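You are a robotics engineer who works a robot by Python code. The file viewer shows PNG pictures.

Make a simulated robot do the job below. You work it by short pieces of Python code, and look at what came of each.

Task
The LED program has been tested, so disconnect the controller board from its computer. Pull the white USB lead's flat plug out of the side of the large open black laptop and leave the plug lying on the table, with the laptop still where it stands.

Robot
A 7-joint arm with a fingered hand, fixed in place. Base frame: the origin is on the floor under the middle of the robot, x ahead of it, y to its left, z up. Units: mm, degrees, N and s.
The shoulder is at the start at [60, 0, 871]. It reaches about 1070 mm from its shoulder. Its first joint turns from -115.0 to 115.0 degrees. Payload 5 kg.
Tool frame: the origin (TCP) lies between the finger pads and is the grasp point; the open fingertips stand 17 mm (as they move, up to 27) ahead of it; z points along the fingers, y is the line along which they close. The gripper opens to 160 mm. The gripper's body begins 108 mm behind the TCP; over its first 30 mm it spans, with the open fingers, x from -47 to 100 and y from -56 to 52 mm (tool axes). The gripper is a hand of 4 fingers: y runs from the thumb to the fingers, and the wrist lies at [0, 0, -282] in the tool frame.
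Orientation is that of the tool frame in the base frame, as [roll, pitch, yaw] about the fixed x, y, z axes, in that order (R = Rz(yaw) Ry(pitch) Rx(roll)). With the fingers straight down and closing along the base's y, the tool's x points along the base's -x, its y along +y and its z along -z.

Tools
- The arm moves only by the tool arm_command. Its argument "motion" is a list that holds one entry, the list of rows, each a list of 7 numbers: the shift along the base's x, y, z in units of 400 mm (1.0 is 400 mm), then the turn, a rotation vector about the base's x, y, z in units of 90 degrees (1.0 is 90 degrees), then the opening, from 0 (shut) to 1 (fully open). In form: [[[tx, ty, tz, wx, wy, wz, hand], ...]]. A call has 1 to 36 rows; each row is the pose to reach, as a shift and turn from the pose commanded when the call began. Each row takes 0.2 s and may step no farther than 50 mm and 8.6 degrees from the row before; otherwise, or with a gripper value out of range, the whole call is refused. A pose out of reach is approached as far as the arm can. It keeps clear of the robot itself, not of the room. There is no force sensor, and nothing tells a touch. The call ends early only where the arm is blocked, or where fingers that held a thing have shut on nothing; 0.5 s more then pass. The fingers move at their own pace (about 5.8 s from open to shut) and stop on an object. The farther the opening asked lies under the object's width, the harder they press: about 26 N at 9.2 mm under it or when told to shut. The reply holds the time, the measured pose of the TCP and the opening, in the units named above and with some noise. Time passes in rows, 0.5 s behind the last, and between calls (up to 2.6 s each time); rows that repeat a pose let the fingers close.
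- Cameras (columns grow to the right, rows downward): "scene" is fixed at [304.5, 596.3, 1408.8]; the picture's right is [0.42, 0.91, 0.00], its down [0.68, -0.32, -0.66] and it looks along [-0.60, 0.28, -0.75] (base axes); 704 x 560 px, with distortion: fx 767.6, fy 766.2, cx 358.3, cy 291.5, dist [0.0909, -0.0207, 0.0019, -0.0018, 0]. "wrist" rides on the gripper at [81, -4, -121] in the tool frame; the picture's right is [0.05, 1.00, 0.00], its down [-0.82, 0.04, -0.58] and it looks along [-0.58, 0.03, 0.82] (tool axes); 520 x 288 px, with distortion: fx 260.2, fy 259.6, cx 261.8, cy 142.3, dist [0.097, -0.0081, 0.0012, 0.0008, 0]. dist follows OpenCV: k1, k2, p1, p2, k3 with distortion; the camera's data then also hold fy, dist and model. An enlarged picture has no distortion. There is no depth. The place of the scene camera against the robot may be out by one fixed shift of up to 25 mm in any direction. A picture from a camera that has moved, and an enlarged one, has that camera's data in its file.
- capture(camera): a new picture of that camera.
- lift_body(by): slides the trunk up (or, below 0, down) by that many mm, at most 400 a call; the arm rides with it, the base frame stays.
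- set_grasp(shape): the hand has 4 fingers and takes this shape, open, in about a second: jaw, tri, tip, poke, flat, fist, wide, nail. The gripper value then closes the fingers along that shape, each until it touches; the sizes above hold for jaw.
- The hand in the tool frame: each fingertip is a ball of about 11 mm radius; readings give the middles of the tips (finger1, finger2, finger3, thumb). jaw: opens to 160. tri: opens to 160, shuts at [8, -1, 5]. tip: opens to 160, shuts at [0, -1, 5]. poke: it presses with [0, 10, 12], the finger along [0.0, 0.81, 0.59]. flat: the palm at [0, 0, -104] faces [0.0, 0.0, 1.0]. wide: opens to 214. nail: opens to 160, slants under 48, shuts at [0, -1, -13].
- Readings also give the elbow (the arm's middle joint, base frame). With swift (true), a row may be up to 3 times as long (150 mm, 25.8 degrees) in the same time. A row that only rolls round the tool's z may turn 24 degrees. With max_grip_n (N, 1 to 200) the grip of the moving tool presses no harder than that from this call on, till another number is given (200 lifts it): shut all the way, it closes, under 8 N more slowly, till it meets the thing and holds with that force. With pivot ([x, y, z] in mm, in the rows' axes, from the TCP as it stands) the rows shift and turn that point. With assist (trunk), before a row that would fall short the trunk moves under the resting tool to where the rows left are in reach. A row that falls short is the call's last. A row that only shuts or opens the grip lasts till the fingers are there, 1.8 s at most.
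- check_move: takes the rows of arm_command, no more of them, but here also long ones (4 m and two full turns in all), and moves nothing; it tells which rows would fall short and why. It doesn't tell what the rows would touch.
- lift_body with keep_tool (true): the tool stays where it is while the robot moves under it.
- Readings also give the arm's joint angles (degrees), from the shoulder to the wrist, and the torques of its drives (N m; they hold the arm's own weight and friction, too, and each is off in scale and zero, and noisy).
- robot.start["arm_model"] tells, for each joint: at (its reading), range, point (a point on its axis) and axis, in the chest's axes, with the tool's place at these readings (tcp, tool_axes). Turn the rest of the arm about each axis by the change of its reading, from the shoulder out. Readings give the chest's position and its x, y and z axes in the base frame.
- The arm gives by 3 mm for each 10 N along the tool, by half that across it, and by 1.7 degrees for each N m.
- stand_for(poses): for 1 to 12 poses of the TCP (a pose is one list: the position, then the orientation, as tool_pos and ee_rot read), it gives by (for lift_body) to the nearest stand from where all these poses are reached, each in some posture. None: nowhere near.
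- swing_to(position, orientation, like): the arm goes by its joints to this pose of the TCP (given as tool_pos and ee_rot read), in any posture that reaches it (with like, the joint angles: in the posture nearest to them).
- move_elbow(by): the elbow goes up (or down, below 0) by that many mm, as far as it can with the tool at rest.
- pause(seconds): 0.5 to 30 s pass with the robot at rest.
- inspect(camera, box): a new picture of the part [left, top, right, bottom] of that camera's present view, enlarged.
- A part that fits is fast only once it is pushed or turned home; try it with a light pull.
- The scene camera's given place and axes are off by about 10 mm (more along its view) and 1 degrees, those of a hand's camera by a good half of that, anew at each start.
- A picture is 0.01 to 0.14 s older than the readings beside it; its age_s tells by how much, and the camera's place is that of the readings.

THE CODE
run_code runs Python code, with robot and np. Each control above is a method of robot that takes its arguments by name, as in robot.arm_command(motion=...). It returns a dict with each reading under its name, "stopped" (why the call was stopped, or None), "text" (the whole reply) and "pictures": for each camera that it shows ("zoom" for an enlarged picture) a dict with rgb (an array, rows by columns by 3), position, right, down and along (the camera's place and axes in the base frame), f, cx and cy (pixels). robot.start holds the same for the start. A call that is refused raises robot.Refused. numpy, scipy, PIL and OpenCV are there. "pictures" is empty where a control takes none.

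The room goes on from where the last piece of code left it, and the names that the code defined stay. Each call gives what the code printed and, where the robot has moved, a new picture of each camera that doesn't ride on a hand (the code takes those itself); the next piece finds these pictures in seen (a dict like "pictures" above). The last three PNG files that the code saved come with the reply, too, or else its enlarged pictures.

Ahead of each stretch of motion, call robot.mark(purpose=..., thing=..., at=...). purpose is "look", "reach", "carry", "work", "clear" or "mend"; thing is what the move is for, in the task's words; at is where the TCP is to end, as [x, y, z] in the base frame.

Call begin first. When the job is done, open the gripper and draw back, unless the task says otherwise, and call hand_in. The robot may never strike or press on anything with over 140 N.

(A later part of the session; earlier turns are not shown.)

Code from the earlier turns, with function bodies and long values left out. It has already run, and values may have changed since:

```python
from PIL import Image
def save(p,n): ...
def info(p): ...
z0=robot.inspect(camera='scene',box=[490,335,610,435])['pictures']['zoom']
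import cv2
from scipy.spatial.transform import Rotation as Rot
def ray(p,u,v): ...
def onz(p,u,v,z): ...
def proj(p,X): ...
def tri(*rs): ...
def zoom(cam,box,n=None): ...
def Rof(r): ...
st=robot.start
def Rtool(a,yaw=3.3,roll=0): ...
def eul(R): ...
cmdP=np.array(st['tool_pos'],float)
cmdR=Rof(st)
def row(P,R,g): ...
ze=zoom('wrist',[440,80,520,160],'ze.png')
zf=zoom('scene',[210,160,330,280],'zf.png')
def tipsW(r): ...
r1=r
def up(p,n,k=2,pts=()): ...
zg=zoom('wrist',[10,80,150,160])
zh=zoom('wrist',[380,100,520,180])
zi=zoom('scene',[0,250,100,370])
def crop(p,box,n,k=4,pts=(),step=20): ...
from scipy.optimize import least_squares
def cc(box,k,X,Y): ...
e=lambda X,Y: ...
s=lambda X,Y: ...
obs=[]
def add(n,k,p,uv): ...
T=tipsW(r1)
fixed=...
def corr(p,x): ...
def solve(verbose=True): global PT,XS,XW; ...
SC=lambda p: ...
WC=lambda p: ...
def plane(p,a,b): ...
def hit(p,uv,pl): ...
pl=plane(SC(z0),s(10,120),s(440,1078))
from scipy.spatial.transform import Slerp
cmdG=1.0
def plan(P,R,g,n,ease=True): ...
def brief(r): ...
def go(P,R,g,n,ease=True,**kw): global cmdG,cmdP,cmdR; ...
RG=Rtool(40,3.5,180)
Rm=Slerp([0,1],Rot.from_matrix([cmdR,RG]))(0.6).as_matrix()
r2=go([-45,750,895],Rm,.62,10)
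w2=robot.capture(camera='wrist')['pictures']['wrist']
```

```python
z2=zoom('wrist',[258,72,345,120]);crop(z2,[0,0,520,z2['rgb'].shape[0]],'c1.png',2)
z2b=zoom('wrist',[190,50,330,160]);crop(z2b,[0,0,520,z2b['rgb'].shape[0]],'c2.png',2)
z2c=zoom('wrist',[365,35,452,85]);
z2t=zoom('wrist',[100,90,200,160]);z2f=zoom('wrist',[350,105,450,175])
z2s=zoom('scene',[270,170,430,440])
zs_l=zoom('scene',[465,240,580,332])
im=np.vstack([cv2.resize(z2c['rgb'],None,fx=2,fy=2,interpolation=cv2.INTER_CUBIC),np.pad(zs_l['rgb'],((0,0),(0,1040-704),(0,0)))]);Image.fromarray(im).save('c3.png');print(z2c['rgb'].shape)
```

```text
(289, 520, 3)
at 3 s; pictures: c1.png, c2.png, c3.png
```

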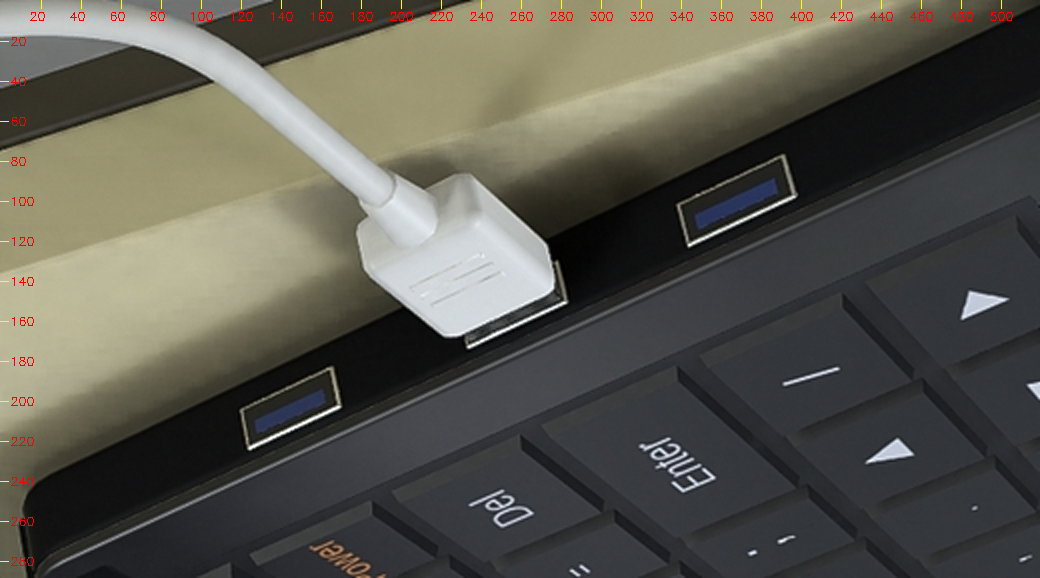

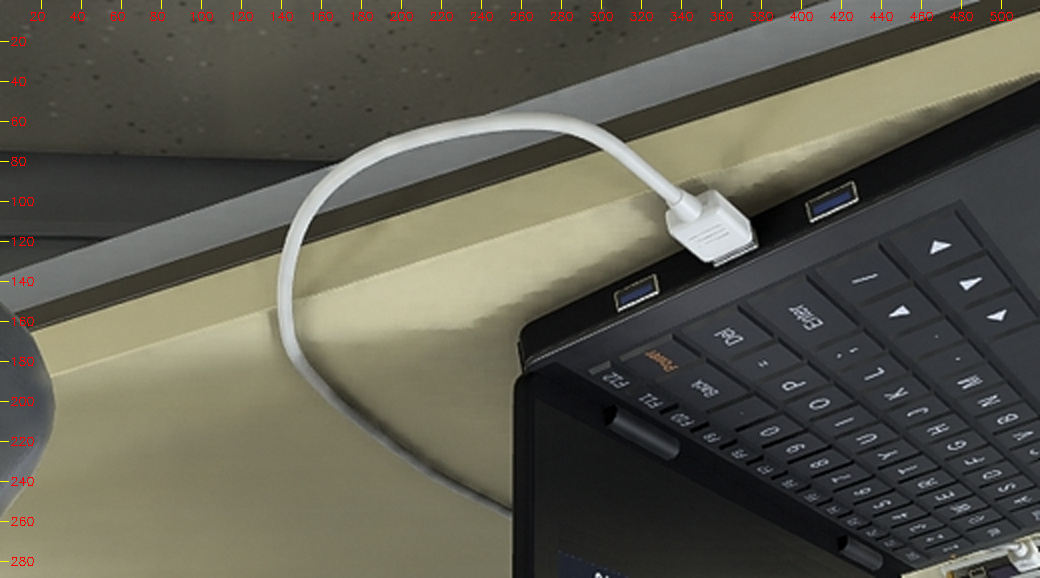

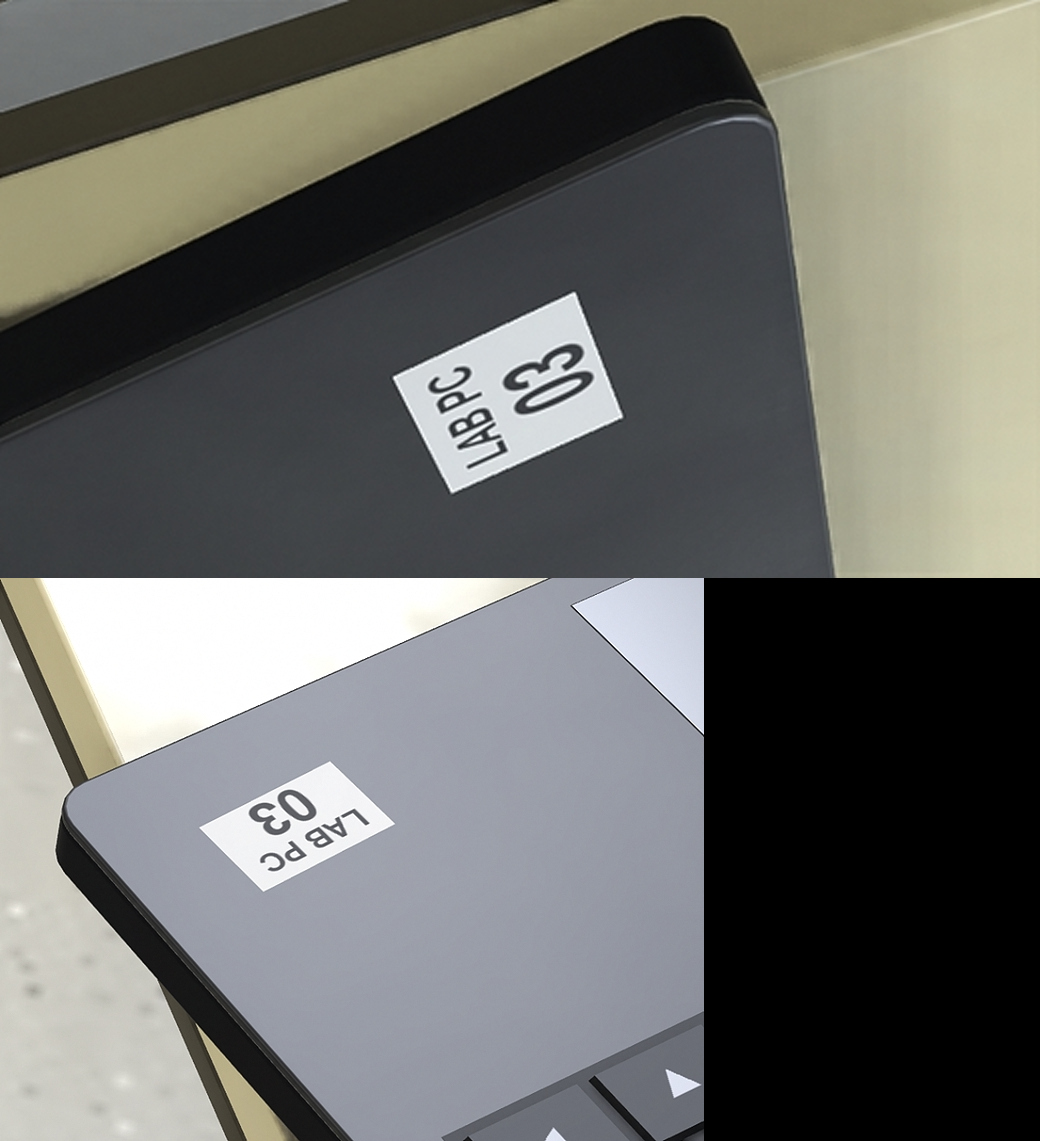

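```python
h=lambda X,Y:cc([0,0],2,X,Y)
for n,a in [('p3_ft',(342,406)),('p3_rt',(249,450)),('p3_rb',(240,409)),('p3_fb',(332,366)),('p2_ft',(568,302)),('p2_rt',(468,349)),('p1_rb',(677,205)),('p1_rt',(689,247)),('p1_ft',(797,196)),('p1_fb',(784,154))]: add(n,'w',z2,h(*a))
for n,b in [('p1_rt',(404,230)),('p1_ft',(267,77)),('p1_fb',(248,131))]: add(n,'s',z0,s(*b))
for n,a,b in [('l1',(393,377),(264,891)),('l2',(575,292),(200,827)),('l3',(623,417),(330,761)),('l4',(452,493),(395,824))]:
    add(n,'w',z2c,h(*a));add(n,'s',zs_l,(b[0]-.5,b[1]-578-.5))
solve()
pl=plane(SC(z0),s(10,120),s(440,1078))
print('edge',hit(WC(ze),e(955,35),pl),hit(WC(ze),e(178,868),pl),hit(WC(z2),h(2,273),pl),hit(WC(z2),h(700,62),pl))
im=np.vstack([np.hstack([z2t['rgb'],z2f['rgb']])]);
up(z2t,'c1.png',2,[proj(WC(z2t),X) for X in tipsW(r2)]);up(z2f,'c2.png',2,[proj(WC(z2f),X) for X in tipsW(r2)]);up(z2s,'c3.png',2,[proj(SC(z2s),X) for X in tipsW(r2)])
```

```text
cost 5.114296568345239 XS [-12.2  13.9   6.7  -0.    0.1   0.6] [6.4 4.4 6.7 0.3 0.5 0.4] XW [-4.3 -2.1 16.3 -0.5 -0.5  0.1] [2.  2.  2.2 0.5 0.4 0.2]
l1 [-121.1  962.7  767. ] [1.9 5.4 4.1] [0.01, 0.01]
l2 [-138.9  960.6  767.2] [2.2 5.5 4.2] [0.04, 0.04]
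l3 [-142.3  990.5  767.1] [2.3 6.1 4.3] [0.02, 0.02]
l4 [-124.4  992.6  766.8] [2.1 6.  4.2] [0.01, 0.01]
p1_fb [-39.8 946.8 756.5] [1.4 4.7 4. ] [0.0, 0.0]
p1_ft [-39.8 947.1 762. ] [1.4 4.7 4. ] [0.04, 0.04]
p1_rb [-26.8 948.  756.1] [1.4 4.6 4. ] [0.12, 0.1, 0.11]
p1_rt [-26.8 948.  761.9] [1.4 4.6 4. ] [0.02, 0.02]
p2_ft [-11.8 948.9 761.7] [1.4 4.6 3.9] [0.1, 0.06, 0.05]
p2_rt [  1.2 949.7 761.6] [1.5 4.6 4. ] [0.06, 0.06, 0.01]
p3_fb [ 18.2 950.7 755.6] [1.6 4.6 4.1] [0.04, 0.04, 0.07]
p3_ft [ 18.2 950.8 761.2] [1.6 4.6 4. ] [0.09, 0.01, 0.08]
p3_rb [ 31.2 951.7 755.2] [1.7 4.7 4.2] [0.1, 0.11, 0.09]
p3_rt [ 31.3 951.7 761.1] [1.7 4.6 4.1] [0.04, 0.01, 0.04]
r1f [ -8.9 931.  762.3] [1.4 4.3 3.9] [0.09, 0.09]
r1r [  0.3 931.4 762.7] [1.5 4.3 3.9] [0.06, 0.06]
r3f [ -9.1 936.1 762.3] [1.4 4.4 3.9] [0.09, 0.09]
r3r [ -0.2 936.6 762.4] [1.5 4.4 3.9] [0.09, 0.09]
fix s [-0.2 -0.8 -0.1]
fix s [-0.5 -0.8  0.2]
fix s [ 1.1 -0.  -1.1]
fix s [-0.5  1.2  0.2]
fix w [-1.7 -0.6 -1.5]
fix w [-0.1 -1.8  1.3]
edge [-54.9 939.5 748.8] [ 39.5 918.2 747. ] [ 42.8 917.4 747.1] [-36.1 935.1 748.9]
at 3 s; pictures: c1.png, c2.png, c3.png
```

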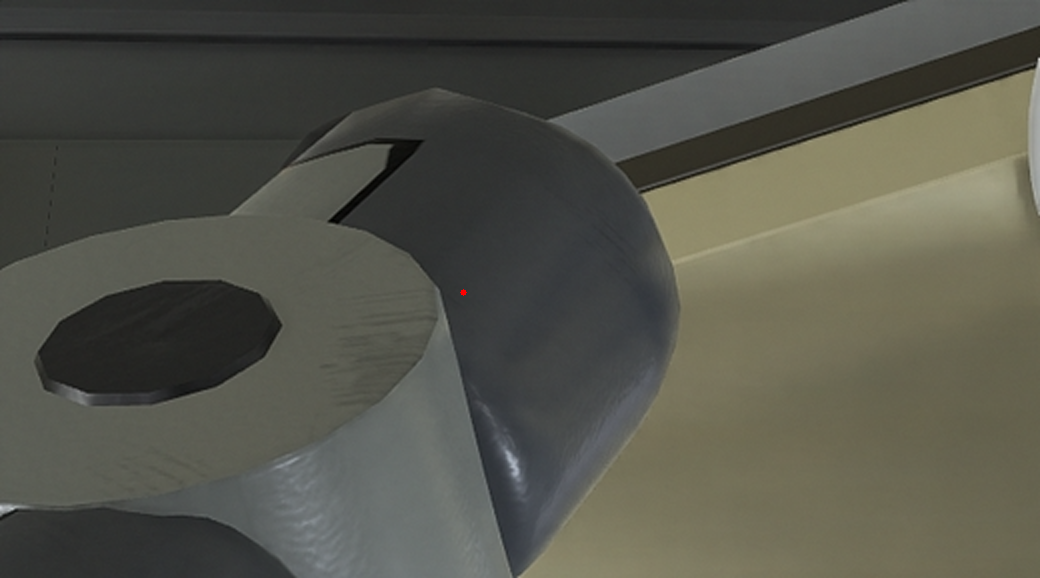

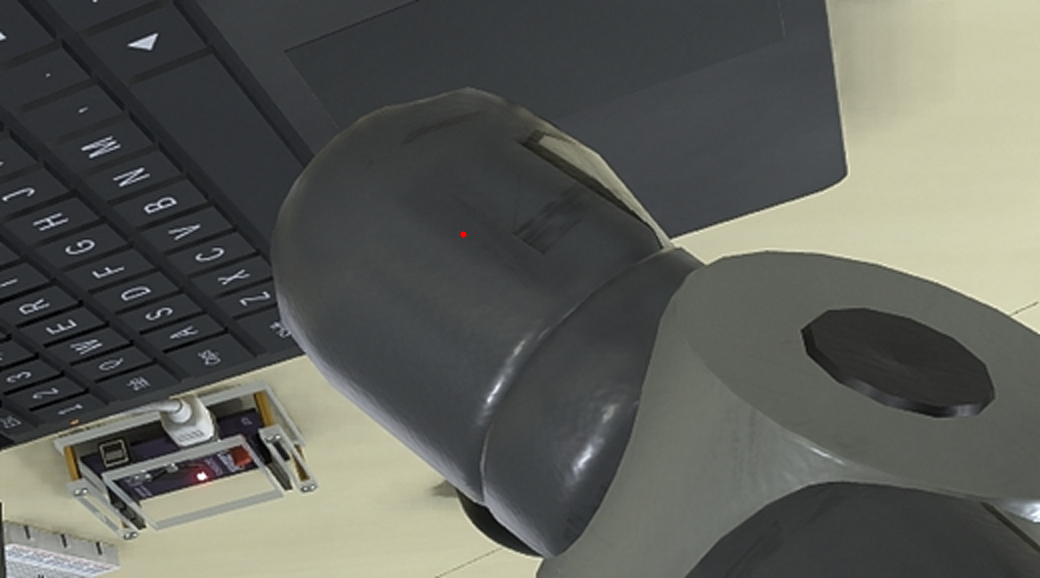

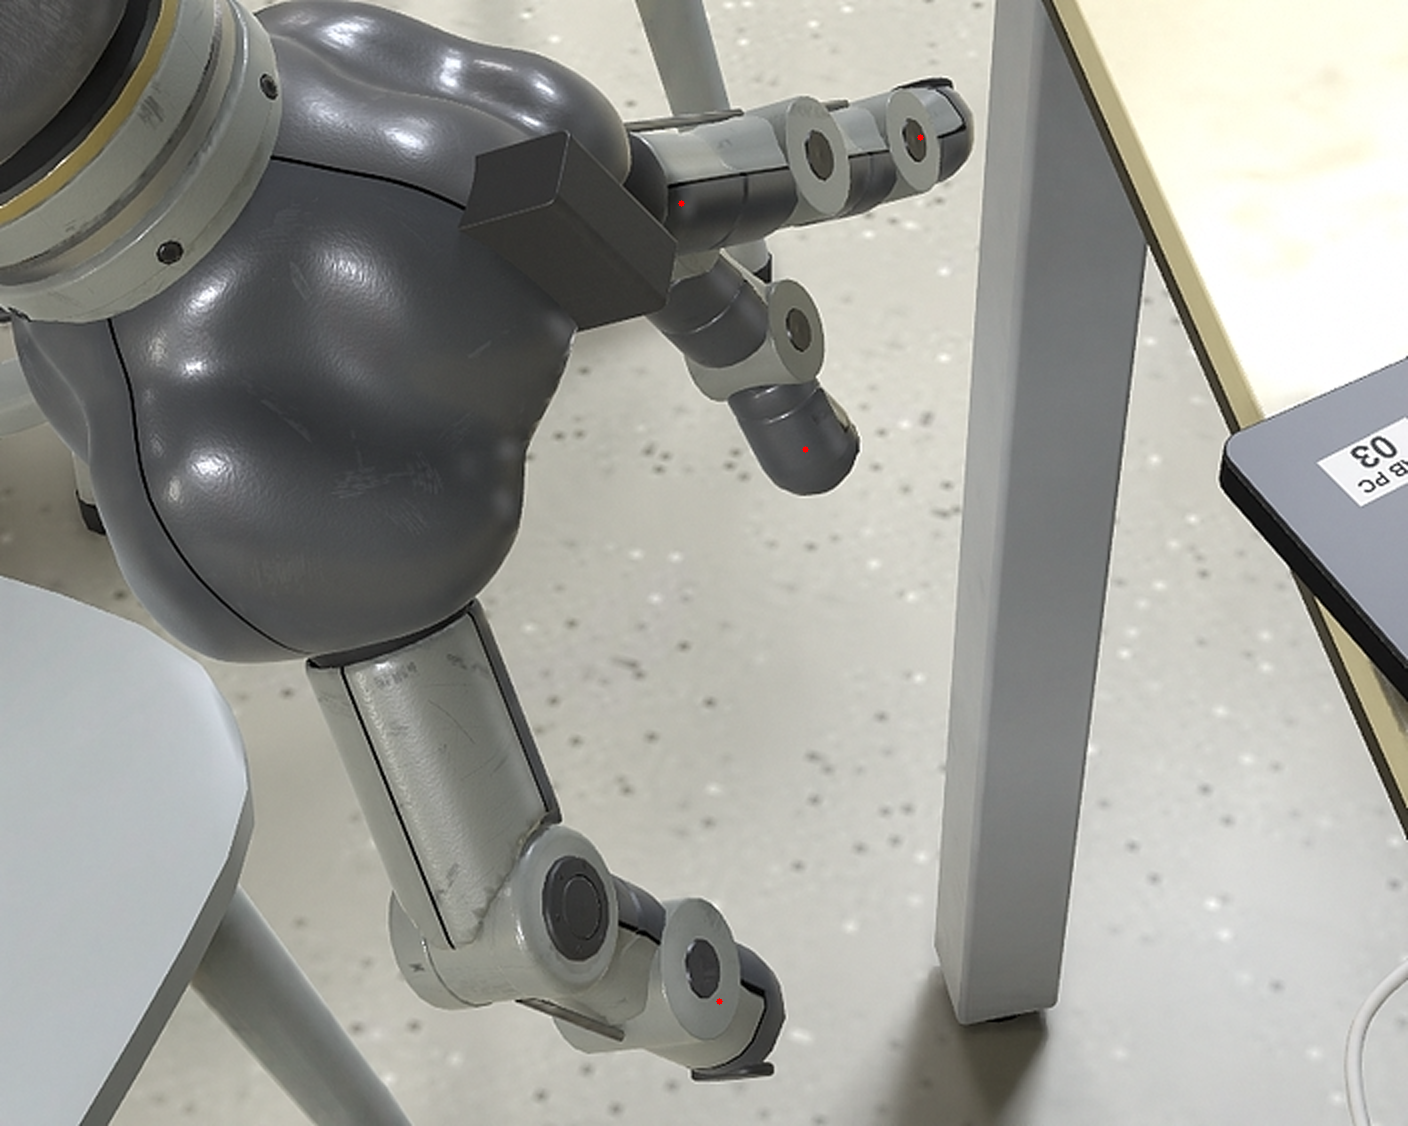

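```python
T=tipsW(r2)
fixed+= [('s',z2s,h(806,446),T[1],1.2),('s',z2s,h(924,133),T[2],1.5),('s',z2s,h(724,1008),T[3],1.5),('w',z2t,h(463,292),T[3],1.5),('w',z2f,h(440,255),T[1],1.5)]
RG=Rtool(40,3.7,180)
G=np.array([-4.5,934,761])
r3=go(G-70*RG[:,2],RG,.26,10)
w3=robot.capture(camera='wrist')['pictures']['wrist'];up(w3,'w3.png',2,[proj(WC(w3),X) for X in [PT['p2_ft']]+tipsW(r3)])
c=proj(WC(w3),PT['p2_ft']/2+PT['p2_rt']/2);print(c)
z3=zoom('wrist',[int(c[0])-60,max(0,int(c[1])-35),int(c[0])+60,max(0,int(c[1])-35)+66]);up(z3,'c1.png',2)
z3s=zoom('scene',[440,300,600,440]);up(z3s,'c3.png',2,[proj(SC(z3s),X) for X in tipsW(r3)])
```

```text
{'stopped': None, 'clock': 5.9, 'tool_pos': [0.8, 881.3, 805.0], 'ee_rot': [-179.9, 49.6, -86.1], 'finger_gap': 44.8, 'fingertips': [[30.2, 124.4, -13.5], [-0.1, 29.7, 6.5], [-29.8, 124.1, -14.0], [0.2, -36.5, 4.3]], 'joint angles': [-74.3, 48.2, 34.0, 71.9, -66.2, 25.8, -55.4], 'joint torques': [0.66, -31.42, 5.11, -11.73, -0.49, -1.35, 0.19], 'elbow': [123.2, 302.8, 1104.8], 'chest position': [0.4, -0.2, 871.5]}
[271.6  87.1]
at 6 s; pictures: scene, w3.png, c1.png, c3.png
```

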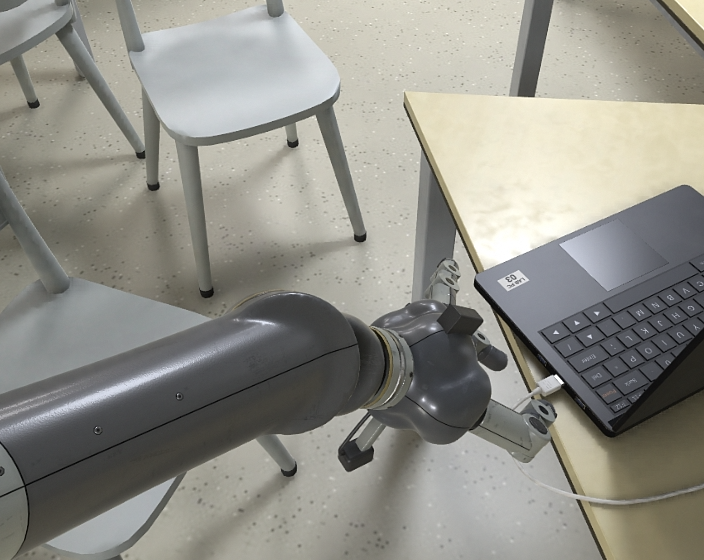

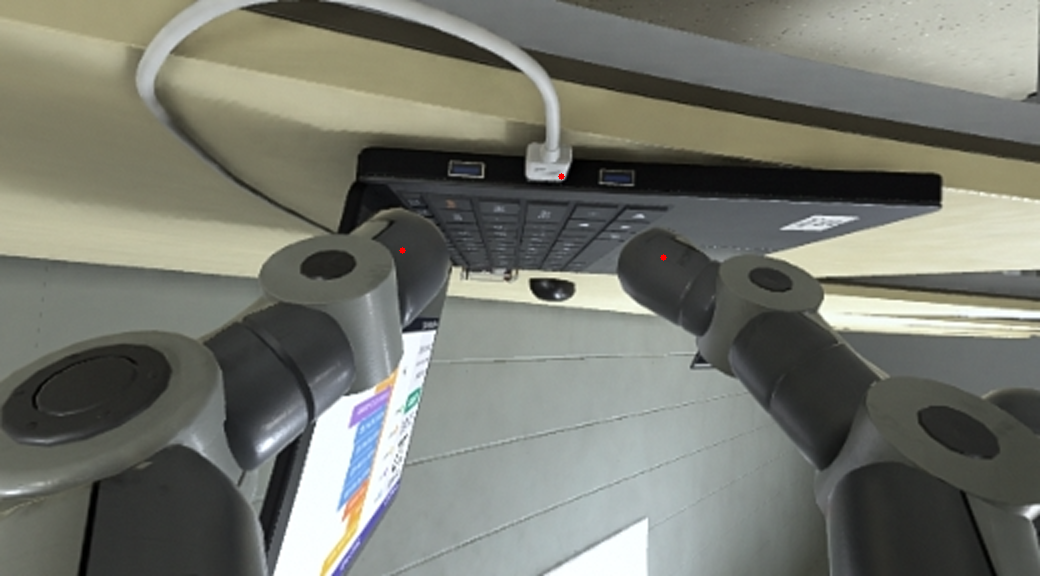

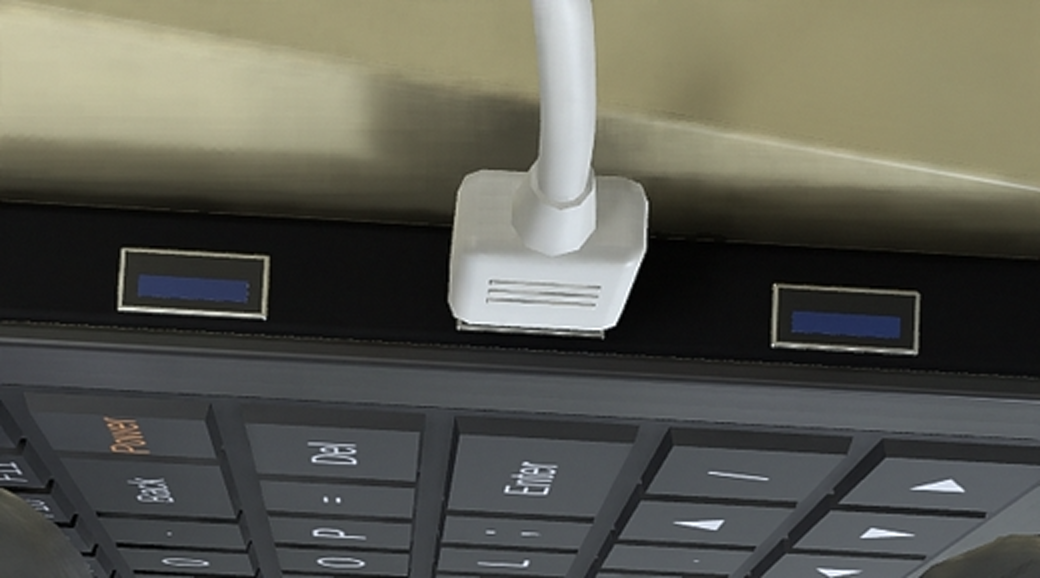

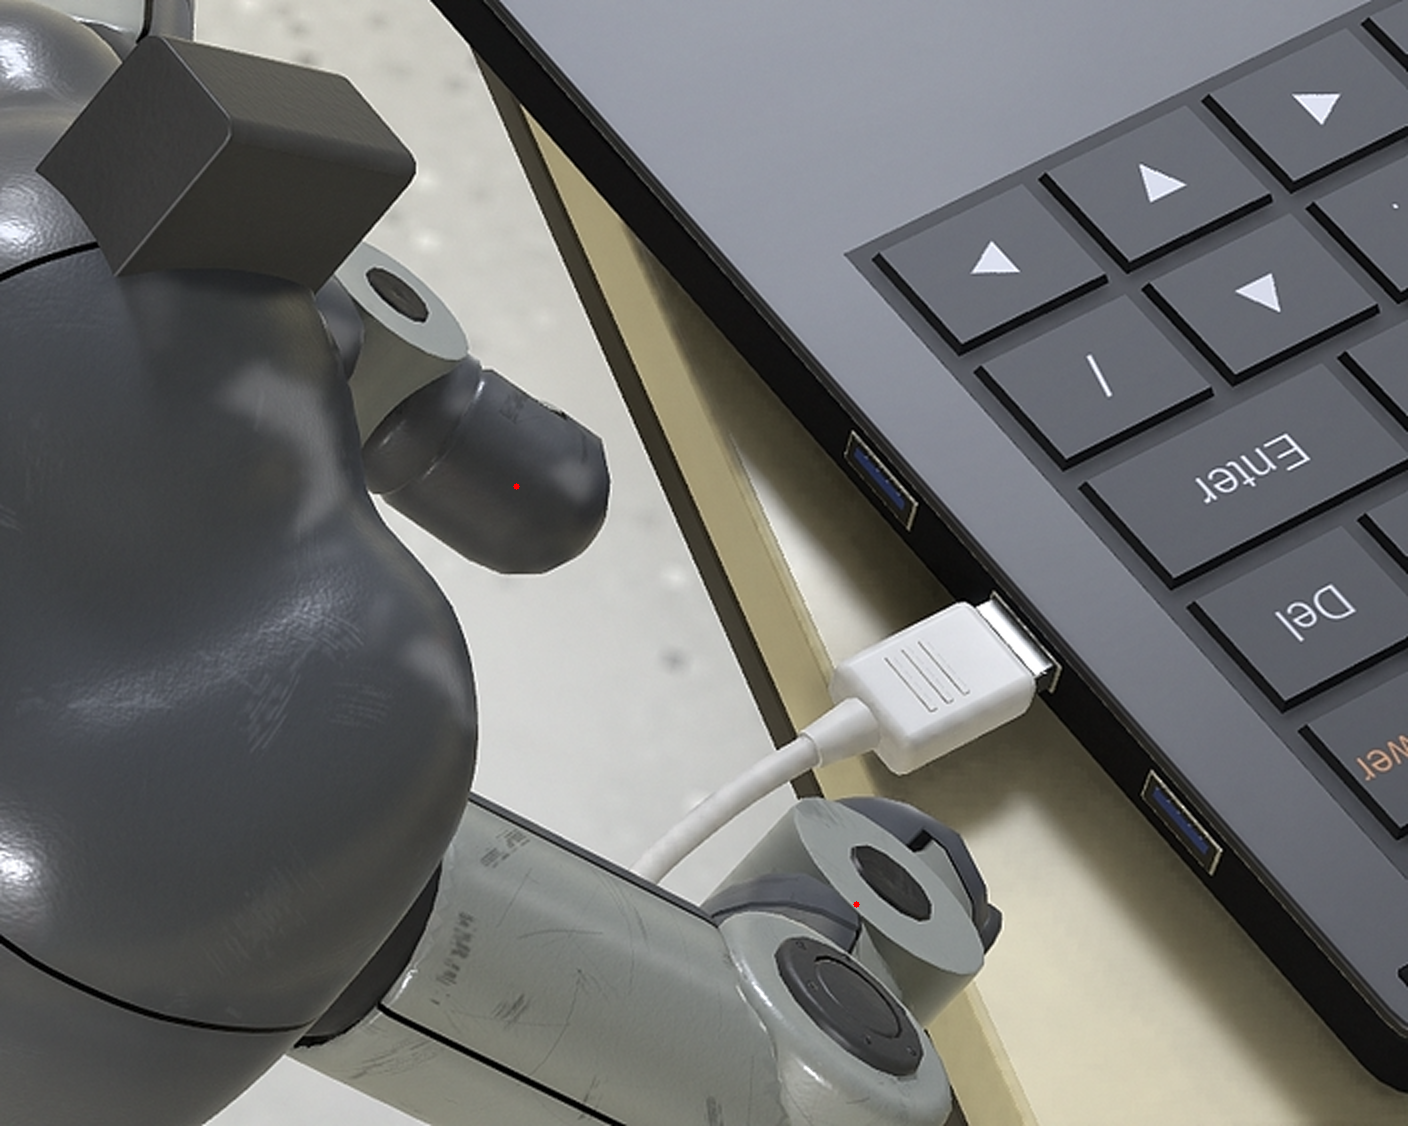

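```python
for n,a in [('p3_ft',(268,320)),('p3_rt',(117,312)),('p3_rb',(120,247)),('p3_fb',(271,254)),('p2_ft',(605,338)),('p2_rt',(456,330)),('p1_rb',(773,283)),('p1_rt',(771,347)),('p1_ft',(918,355)),('p1_fb',(920,291)),('r1f',(601,288)),('r1r',(490,282)),('r3f',(597,305)),('r3r',(487,299))]: add(n,'w',z3,h(*a))
T=tipsW(r3)
fixed+=[('s',z3s,h(520,484),T[1],1.0),('w',w3,h(659,266),T[1],1.2),('w',w3,h(404,251),T[3],1.5)]
solve()
pl=plane(SC(z0),s(10,120),s(440,1078))
print('edge',hit(WC(ze),e(955,35),pl),hit(WC(ze),e(178,868),pl),hit(WC(z2),h(2,273),pl),hit(WC(z2),h(700,62),pl),hit(WC(z3),h(1030,187),pl),hit(WC(z3),h(640,117),pl),hit(WC(z3),h(100,20),pl))
print(T)
z3f=zoom('wrist',[290,100,420,175]);z3t=zoom('wrist',[120,90,250,165])
def ball(p,X,rad):
    d=X-p['position'];d/=np.linalg.norm(d);a=np.cross(d,[0,0,1.]);a/=np.linalg.norm(a);b=np.cross(d,a)
    return [proj(p,X+rad*(a*np.cos(t)+b*np.sin(t))) for t in np.linspace(0,2*np.pi,24)]+[proj(p,X)]
up(z3f,'c1.png',2,ball(WC(z3f),T[1],11));up(z3t,'c2.png',2,ball(WC(z3t),T[3],11))
```

```text
cost 11.275026589272994 XS [-13.3  13.9  12.6  -0.    0.1   0.5] [4.4 2.8 2.9 0.2 0.4 0.3] XW [-3.6 -4.4 14.7 -1.1 -0.6 -0. ] [0.8 0.7 1.1 0.1 0.2 0.1]
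l1 [-120.5  960.4  769.1] [0.7 1.4 1. ] [0.01, 0.01]
l2 [-138.2  958.4  769.2] [0.7 1.5 1.1] [0.03, 0.03]
l3 [-141.4  987.9  769.4] [0.8 1.7 1.1] [0.0, 0.0]
l4 [-123.7  989.9  769.2] [0.7 1.6 1.1] [0.04, 0.04]
p1_fb [-39.7 944.6 759. ] [0.6 1.1 0.8] [0.03, 0.15, 0.16]
p1_ft [-39.7 944.8 764.6] [0.6 1.1 0.8] [0.08, 0.03, 0.1]
p1_rb [-26.8 945.7 758.8] [0.6 1.1 0.8] [0.2, 0.09, 0.11, 0.16]
p1_rt [-26.8 945.6 764.5] [0.6 1.1 0.8] [0.05, 0.06, 0.11]
p2_ft [-12.  946.4 764.4] [0.6 1.1 0.8] [0.13, 0.07, 0.13, 0.08]
p2_rt [  1.  947.2 764.4] [0.6 1.2 0.8] [0.01, 0.07, 0.08, 0.01]
p3_fb [ 17.8 948.1 758.7] [0.7 1.2 0.8] [0.19, 0.08, 0.24, 0.39]
p3_ft [ 17.7 948.2 764.3] [0.7 1.2 0.8] [0.18, 0.15, 0.21, 0.34]
p3_rb [ 30.7 949.  758.5] [0.7 1.3 0.8] [0.01, 0.11, 0.23, 0.19]
p3_rt [ 30.7 949.  764.3] [0.7 1.3 0.8] [0.14, 0.1, 0.16, 0.24]
r1f [ -9.  928.7 765.3] [0.6 1.1 0.8] [0.2, 0.05, 0.17]
r1r [ -0.  929.1 765.4] [0.6 1.1 0.8] [0.11, 0.07, 0.06]
r3f [ -9.3 933.7 765.2] [0.6 1.1 0.8] [0.16, 0.09, 0.12]
r3r [ -0.4 934.3 765.3] [0.6 1.1 0.8] [0.13, 0.11, 0.06]
fix s [-0.7 -0.6  0.6]
fix s [-0.8 -0.6  0.6]
fix s [ 0.7 -0.2 -0.7]
fix s [-0.9 -0.7  1. ]
fix w [-0.5 -1.3 -1.5]
fix w [ 0.8 -1.2  1.4]
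fix s [ 0.6  0.1 -0.5]
fix s [ 0.2  0.  -0.2]
fix s [-0.5 -0.3  0.2]
fix w [0.1 0.6 0.8]
fix w [-0.5 -0.  -0.2]
fix s [ 1.1  0.3 -0.5]
fix w [-0.3 -0.3 -1.2]
fix w [0.3 0.  0.7]
edge [-54.6 937.5 750.8] [ 39.  915.8 750.6] [ 42.5 915.3 749.9] [-36.  933.  751.4] [-45.9 934.8 752.4] [-11.2 926.9 751.9] [ 30.7 917.4 751.3]
[array([-121.3,  843.2,  790.6]), array([-29.2, 884.3, 800.8]), array([-123.6,  881.7,  836.6]), array([ 37. , 886.9, 802.1])]
at 6 s; pictures: c1.png, c2.png
```

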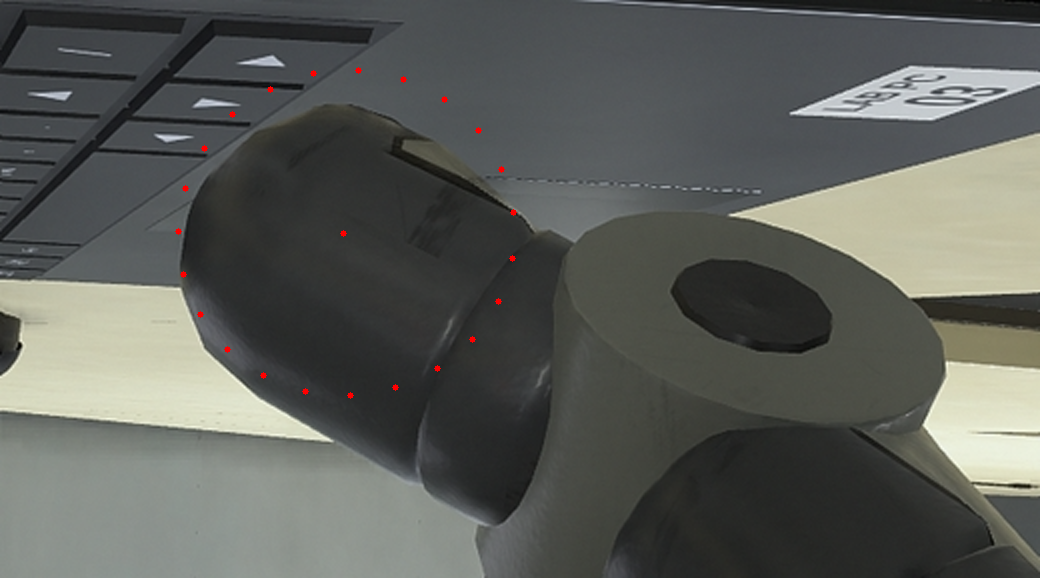

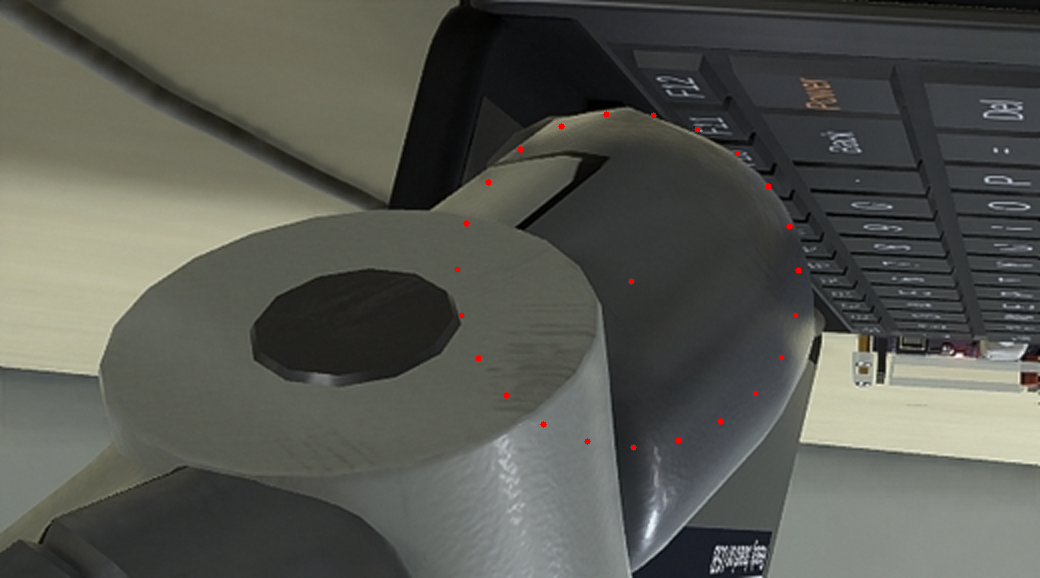

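```python
for px in [(500,440),(650,595),(235,572),(380,735)]: print(onz(SC(z0),*s(*px),764.6))
off=np.array(r3['tool_pos'])-cmdP;print(off)
RG=Rtool(40,3.3,180)
G=np.array([-4.6,932,762.6])
PG=G-RG@np.array([0,-1.5,5.3])
r4=go(PG-off-4*RG[:,2],RG,.18,7)
def look(r,tag=''):
    T=tipsW(r);print('tips',T[1],T[3])
    a=zoom('wrist',[185,80,355,175]);up(a,'c1.png',2,[proj(WC(a),X) for X in (T[1],T[3],PT['r1f'],PT['r1r'])])
    b=zoom('scene',[490,335,610,435]);up(b,'c2.png',2,[proj(SC(b),X) for X in (T[1],T[3],PT['r1f'],PT['r1r'],PT['p3_rt'])])
    return a,b
a4,b4=look(r4)
```

```text
[-11.8 941.9 764.6]
[  0.9 943.4 764.6]
[-10.8 922.7 764.6]
[  2.2 923.8 764.6]
[ 1.8  0.8 -1. ]
{'stopped': None, 'clock': 7.8, 'tool_pos': [-6.9, 923.2, 770.6], 'ee_rot': [-179.6, 50.0, -86.5], 'finger_gap': 28.4, 'fingertips': [[30.0, 124.9, -14.7], [1.0, 21.6, 6.3], [-29.5, 124.6, -15.2], [0.1, -27.4, 4.1]], 'joint angles': [-78.4, 57.3, 33.3, 59.8, -66.6, 28.2, -59.5], 'joint torques': [0.17, -34.87, 5.48, -11.21, -0.42, -1.43, 0.11], 'elbow': [109.0, 340.2, 1051.7], 'chest position': [0.5, -0.3, 871.5]}
tips [-28.7 926.2 765.7] [ 20.3 927.8 768. ]
at 8 s; pictures: scene, c1.png, c2.png
```

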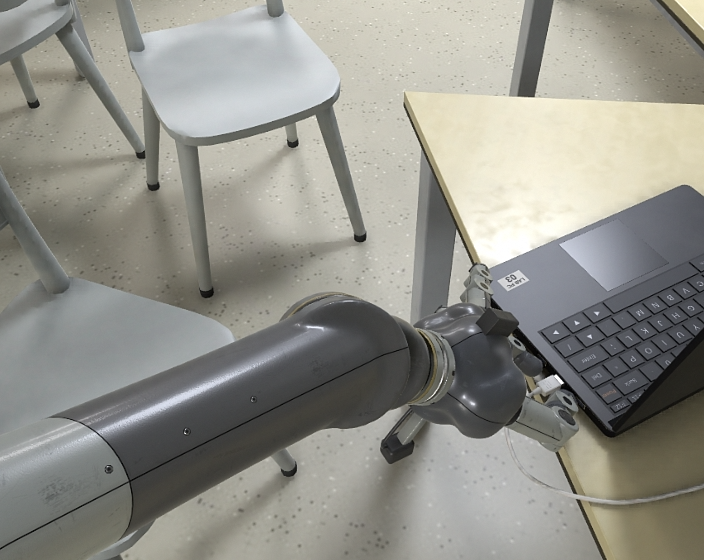

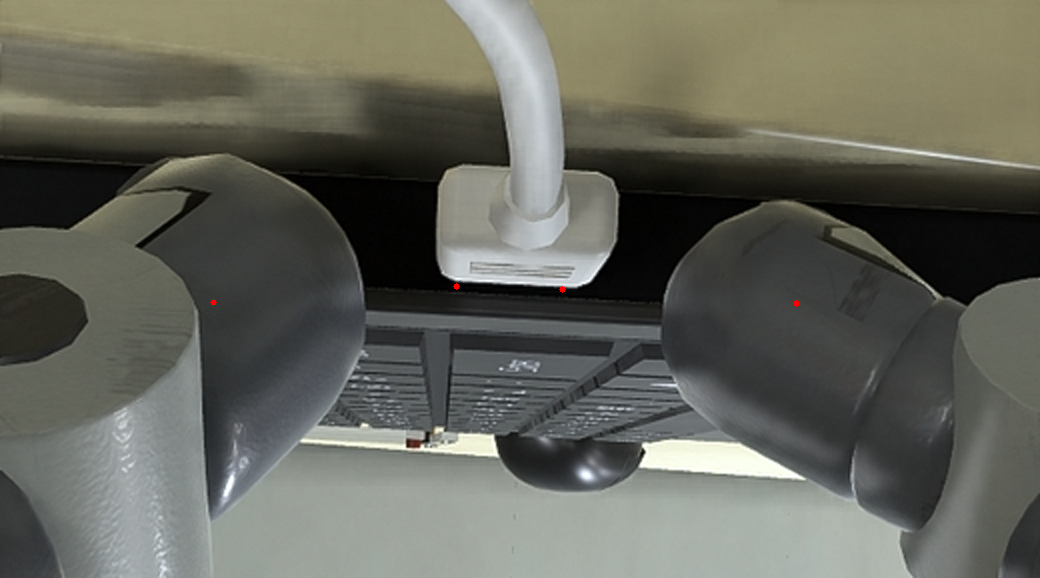

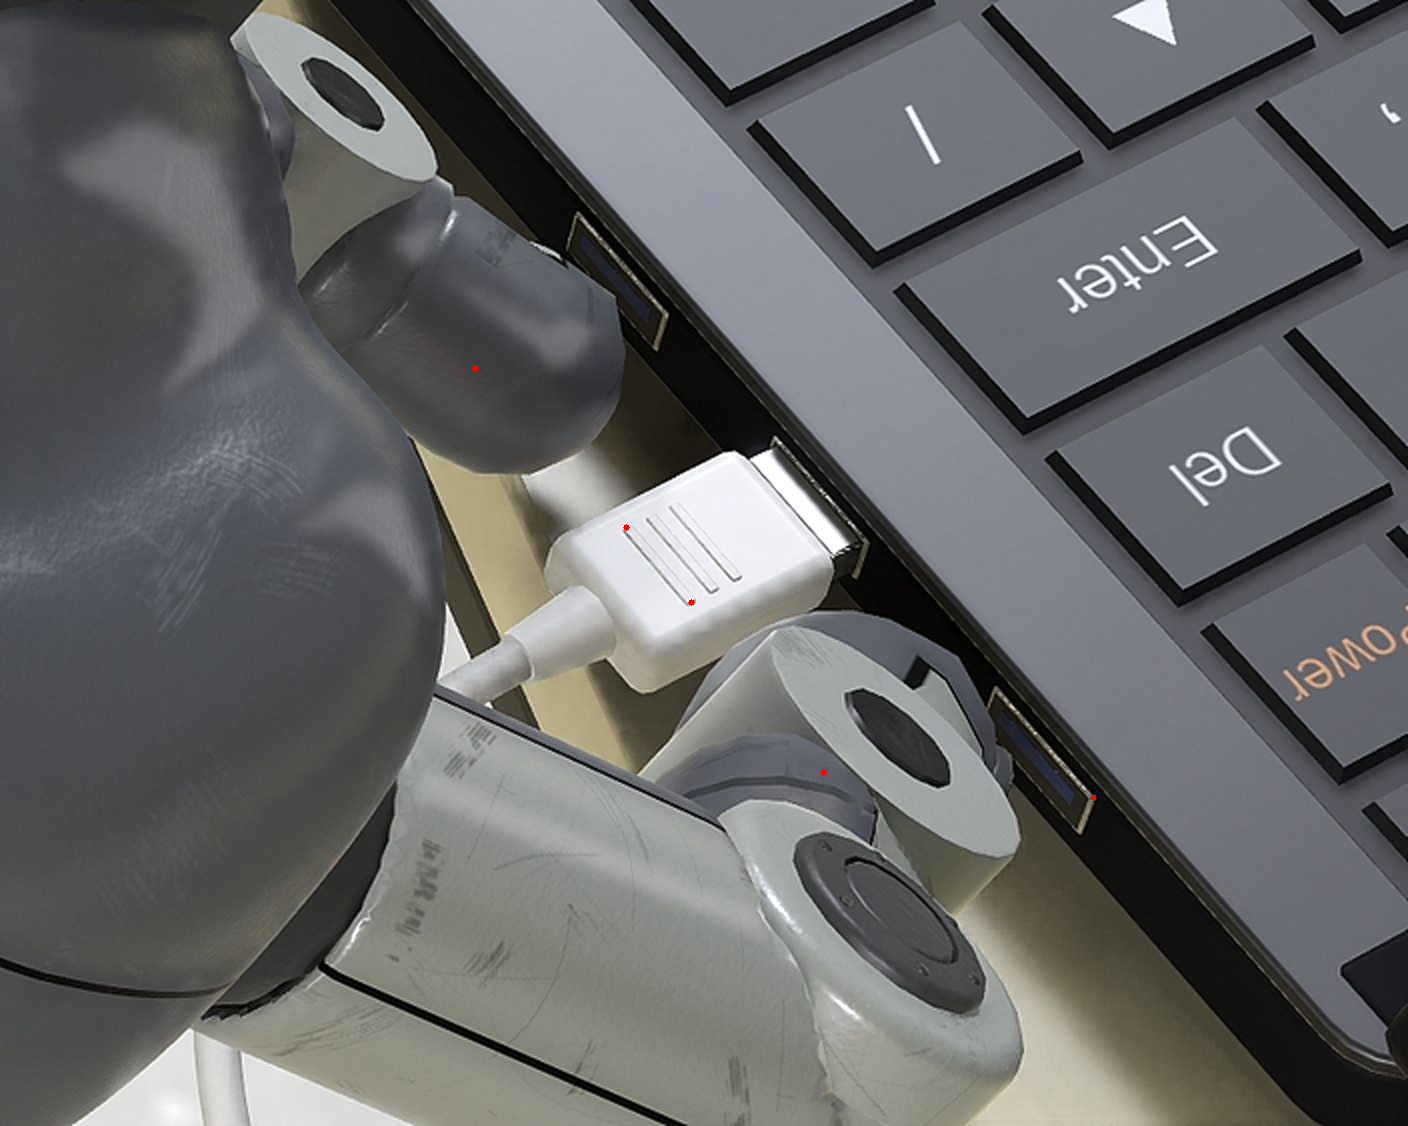

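```python
r5=go(cmdP+np.array([-.6,3,-6.5]),RG,.15,3)
a5,b5=look(r5)
```

```text
{'stopped': None, 'clock': 8.9, 'tool_pos': [-6.4, 925.7, 767.2], 'ee_rot': [-179.2, 50.3, -86.2], 'finger_gap': 23.7, 'fingertips': [[30.0, 124.9, -14.7], [0.8, 20.7, 6.0], [-29.6, 123.7, -14.1], [0.4, -24.3, 4.1]], 'joint angles': [-78.7, 57.7, 32.7, 59.5, -66.9, 27.8, -58.9], 'joint torques': [-0.42, -30.13, 4.26, -8.85, -0.1, -0.72, 0.23], 'elbow': [104.6, 343.7, 1050.9], 'chest position': [0.4, -0.7, 871.5]}
tips [-27.3 928.7 762.6] [ 17.7 929.9 764.5]
at 9 s; pictures: scene, c1.png, c2.png
```

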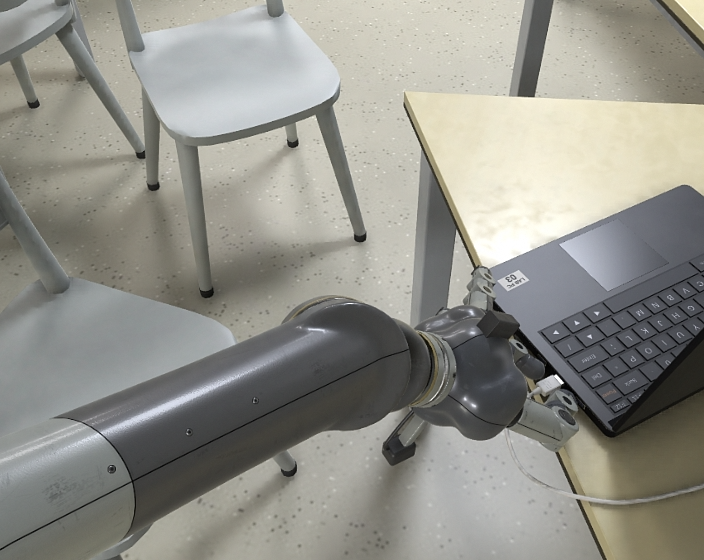

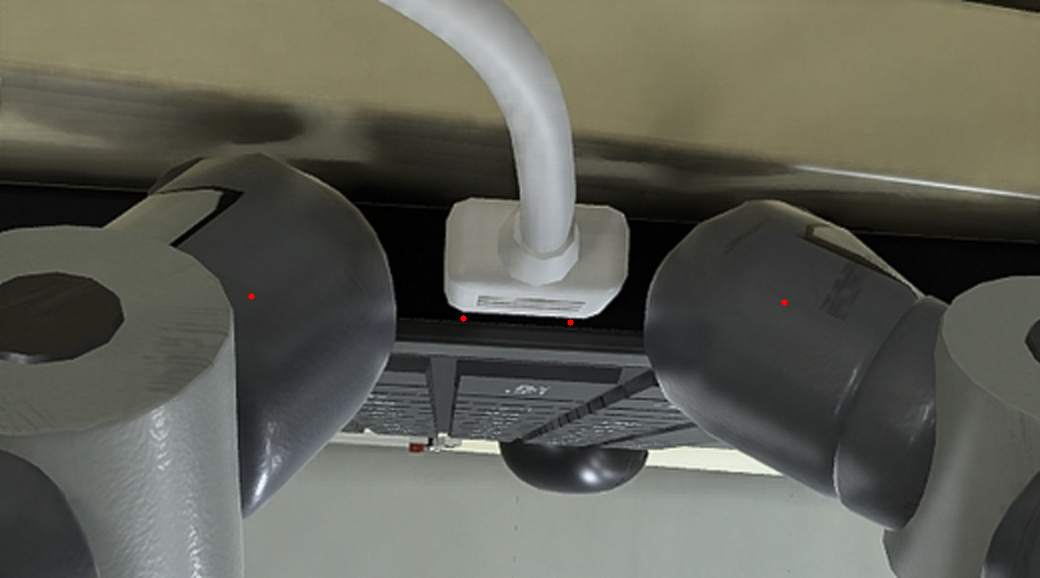

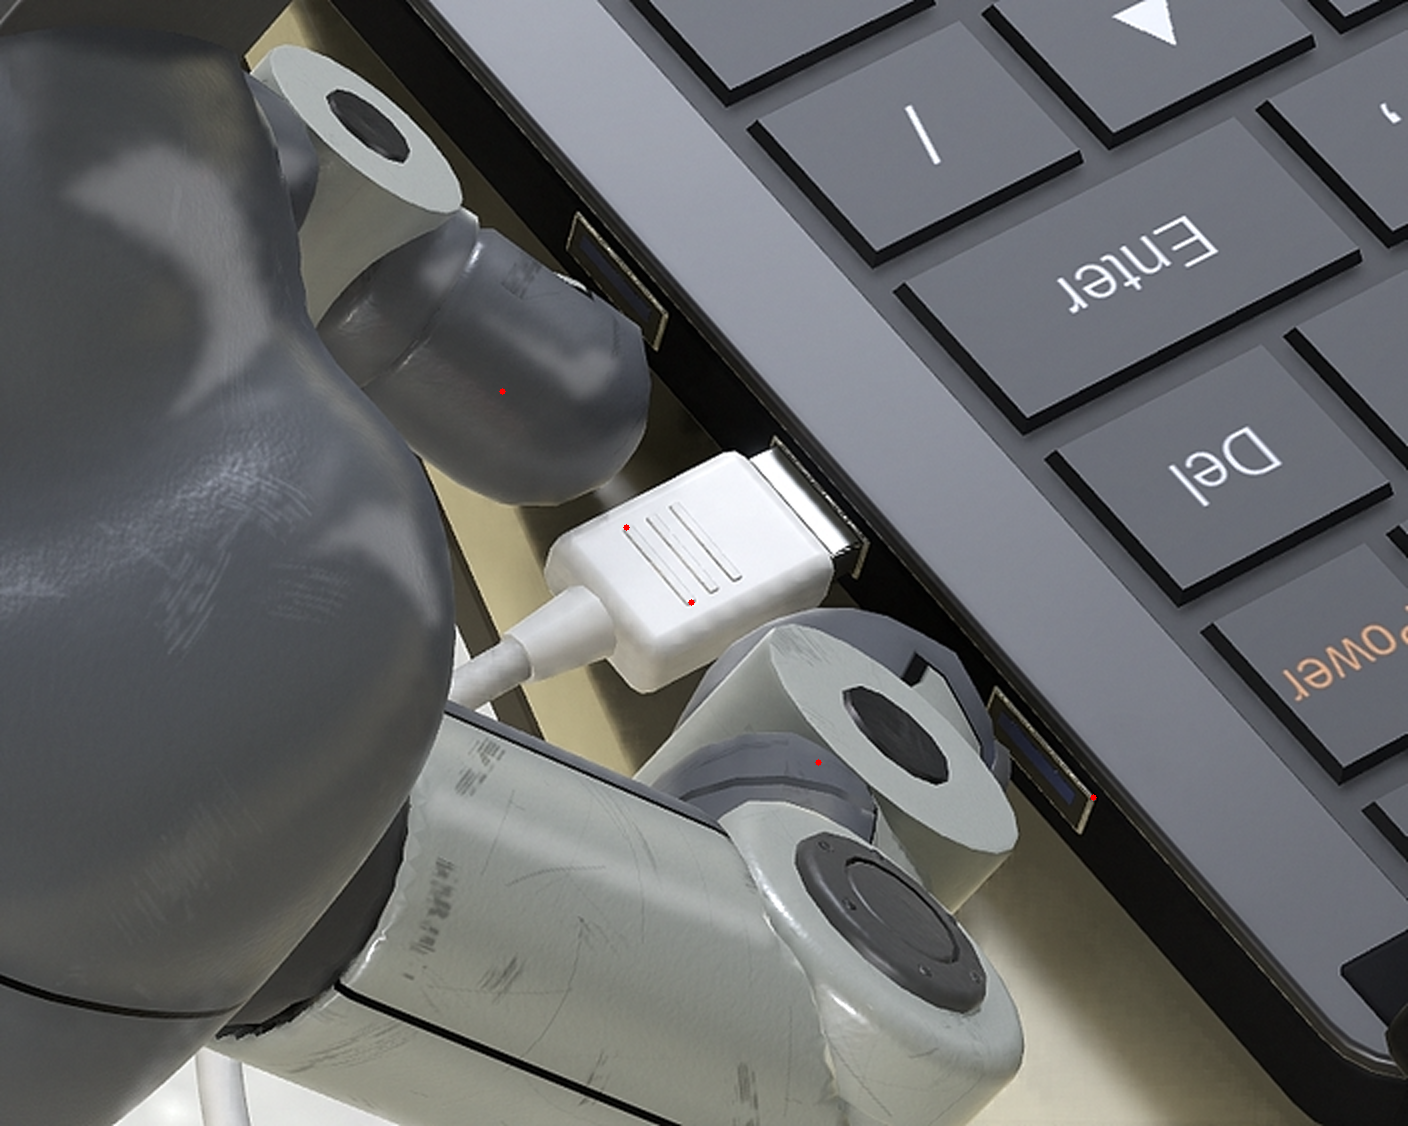

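```python
am=st['arm_model']
def fk(q):
    pts=np.array(am['point'],float);ax=np.array(am['axis'],float);tcp=np.array(am['tcp'],float);TA=np.array(am['tool_axes'],float)
    for i in range(7):
        Rm=Rot.from_rotvec(ax[i]/np.linalg.norm(ax[i])*np.radians(q[i]-am['at'][i])).as_matrix();p=pts[i].copy()
        pts[i+1:]=(pts[i+1:]-p)@Rm.T+p;ax[i+1:]=ax[i+1:]@Rm.T;tcp=Rm@(tcp-p)+p;TA=TA@Rm.T
    return pts,ax,tcp,TA
def wrench(r,ref):
    pts,ax,tcp,_=fk(r['joint angles'])
    J=np.hstack([np.cross(ax,(tcp-pts)/1000),ax]);dt=np.array(r['joint torques'])-np.array(ref['joint torques'])
    W=1/np.array([.4,.4,.2,.2,.07,.07,.05])
    w=np.linalg.lstsq(J*W[:,None],-dt*W,rcond=None)[0];f=np.linalg.lstsq(J[:,:3]*W[:,None],-dt*W,rcond=None)[0]
    return np.round(w,2).tolist(),np.round(f,1).tolist()
print(wrench(r5,r4),cmdP,eul(cmdR))
for r in (r3,r4,r5): print(fk(r['joint angles'])[2]+r['chest position'],r['tool_pos'],Rot.from_matrix(Rof(r)@RG.T).as_rotvec(degrees=True).round(2).tolist())
for i in range(3):
    q=robot.capture(camera='wrist');print(q['text'])
up(q['pictures']['wrist'],'w3.png',2)
a=zoom('wrist',[170,85,257,133]);up(a,'c1.png',2)
a=zoom('wrist',[265,95,352,143]);up(a,'c2.png',2)
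```

```text
([0.8, -2.55, 5.74, 0.04, 0.1, 0.31], [0.2, -1.2, 5.4]) [ -8.1 927.  763.1] [180.0, 50.00000000000002, -86.69999999999999]
[  0.9 880.2 806.3] [0.8, 881.3, 805.0] [-0.4, -0.09, 0.52]
[ -6.8 923.8 772.4] [-6.9, 923.2, 770.6] [0.02, -0.26, -0.11]
[ -5.  925.3 768.2] [-6.4, 925.7, 767.2] [0.33, -0.49, -0.11]
taken
taken
taken
at 9 s; pictures: w3.png, c1.png, c2.png
```

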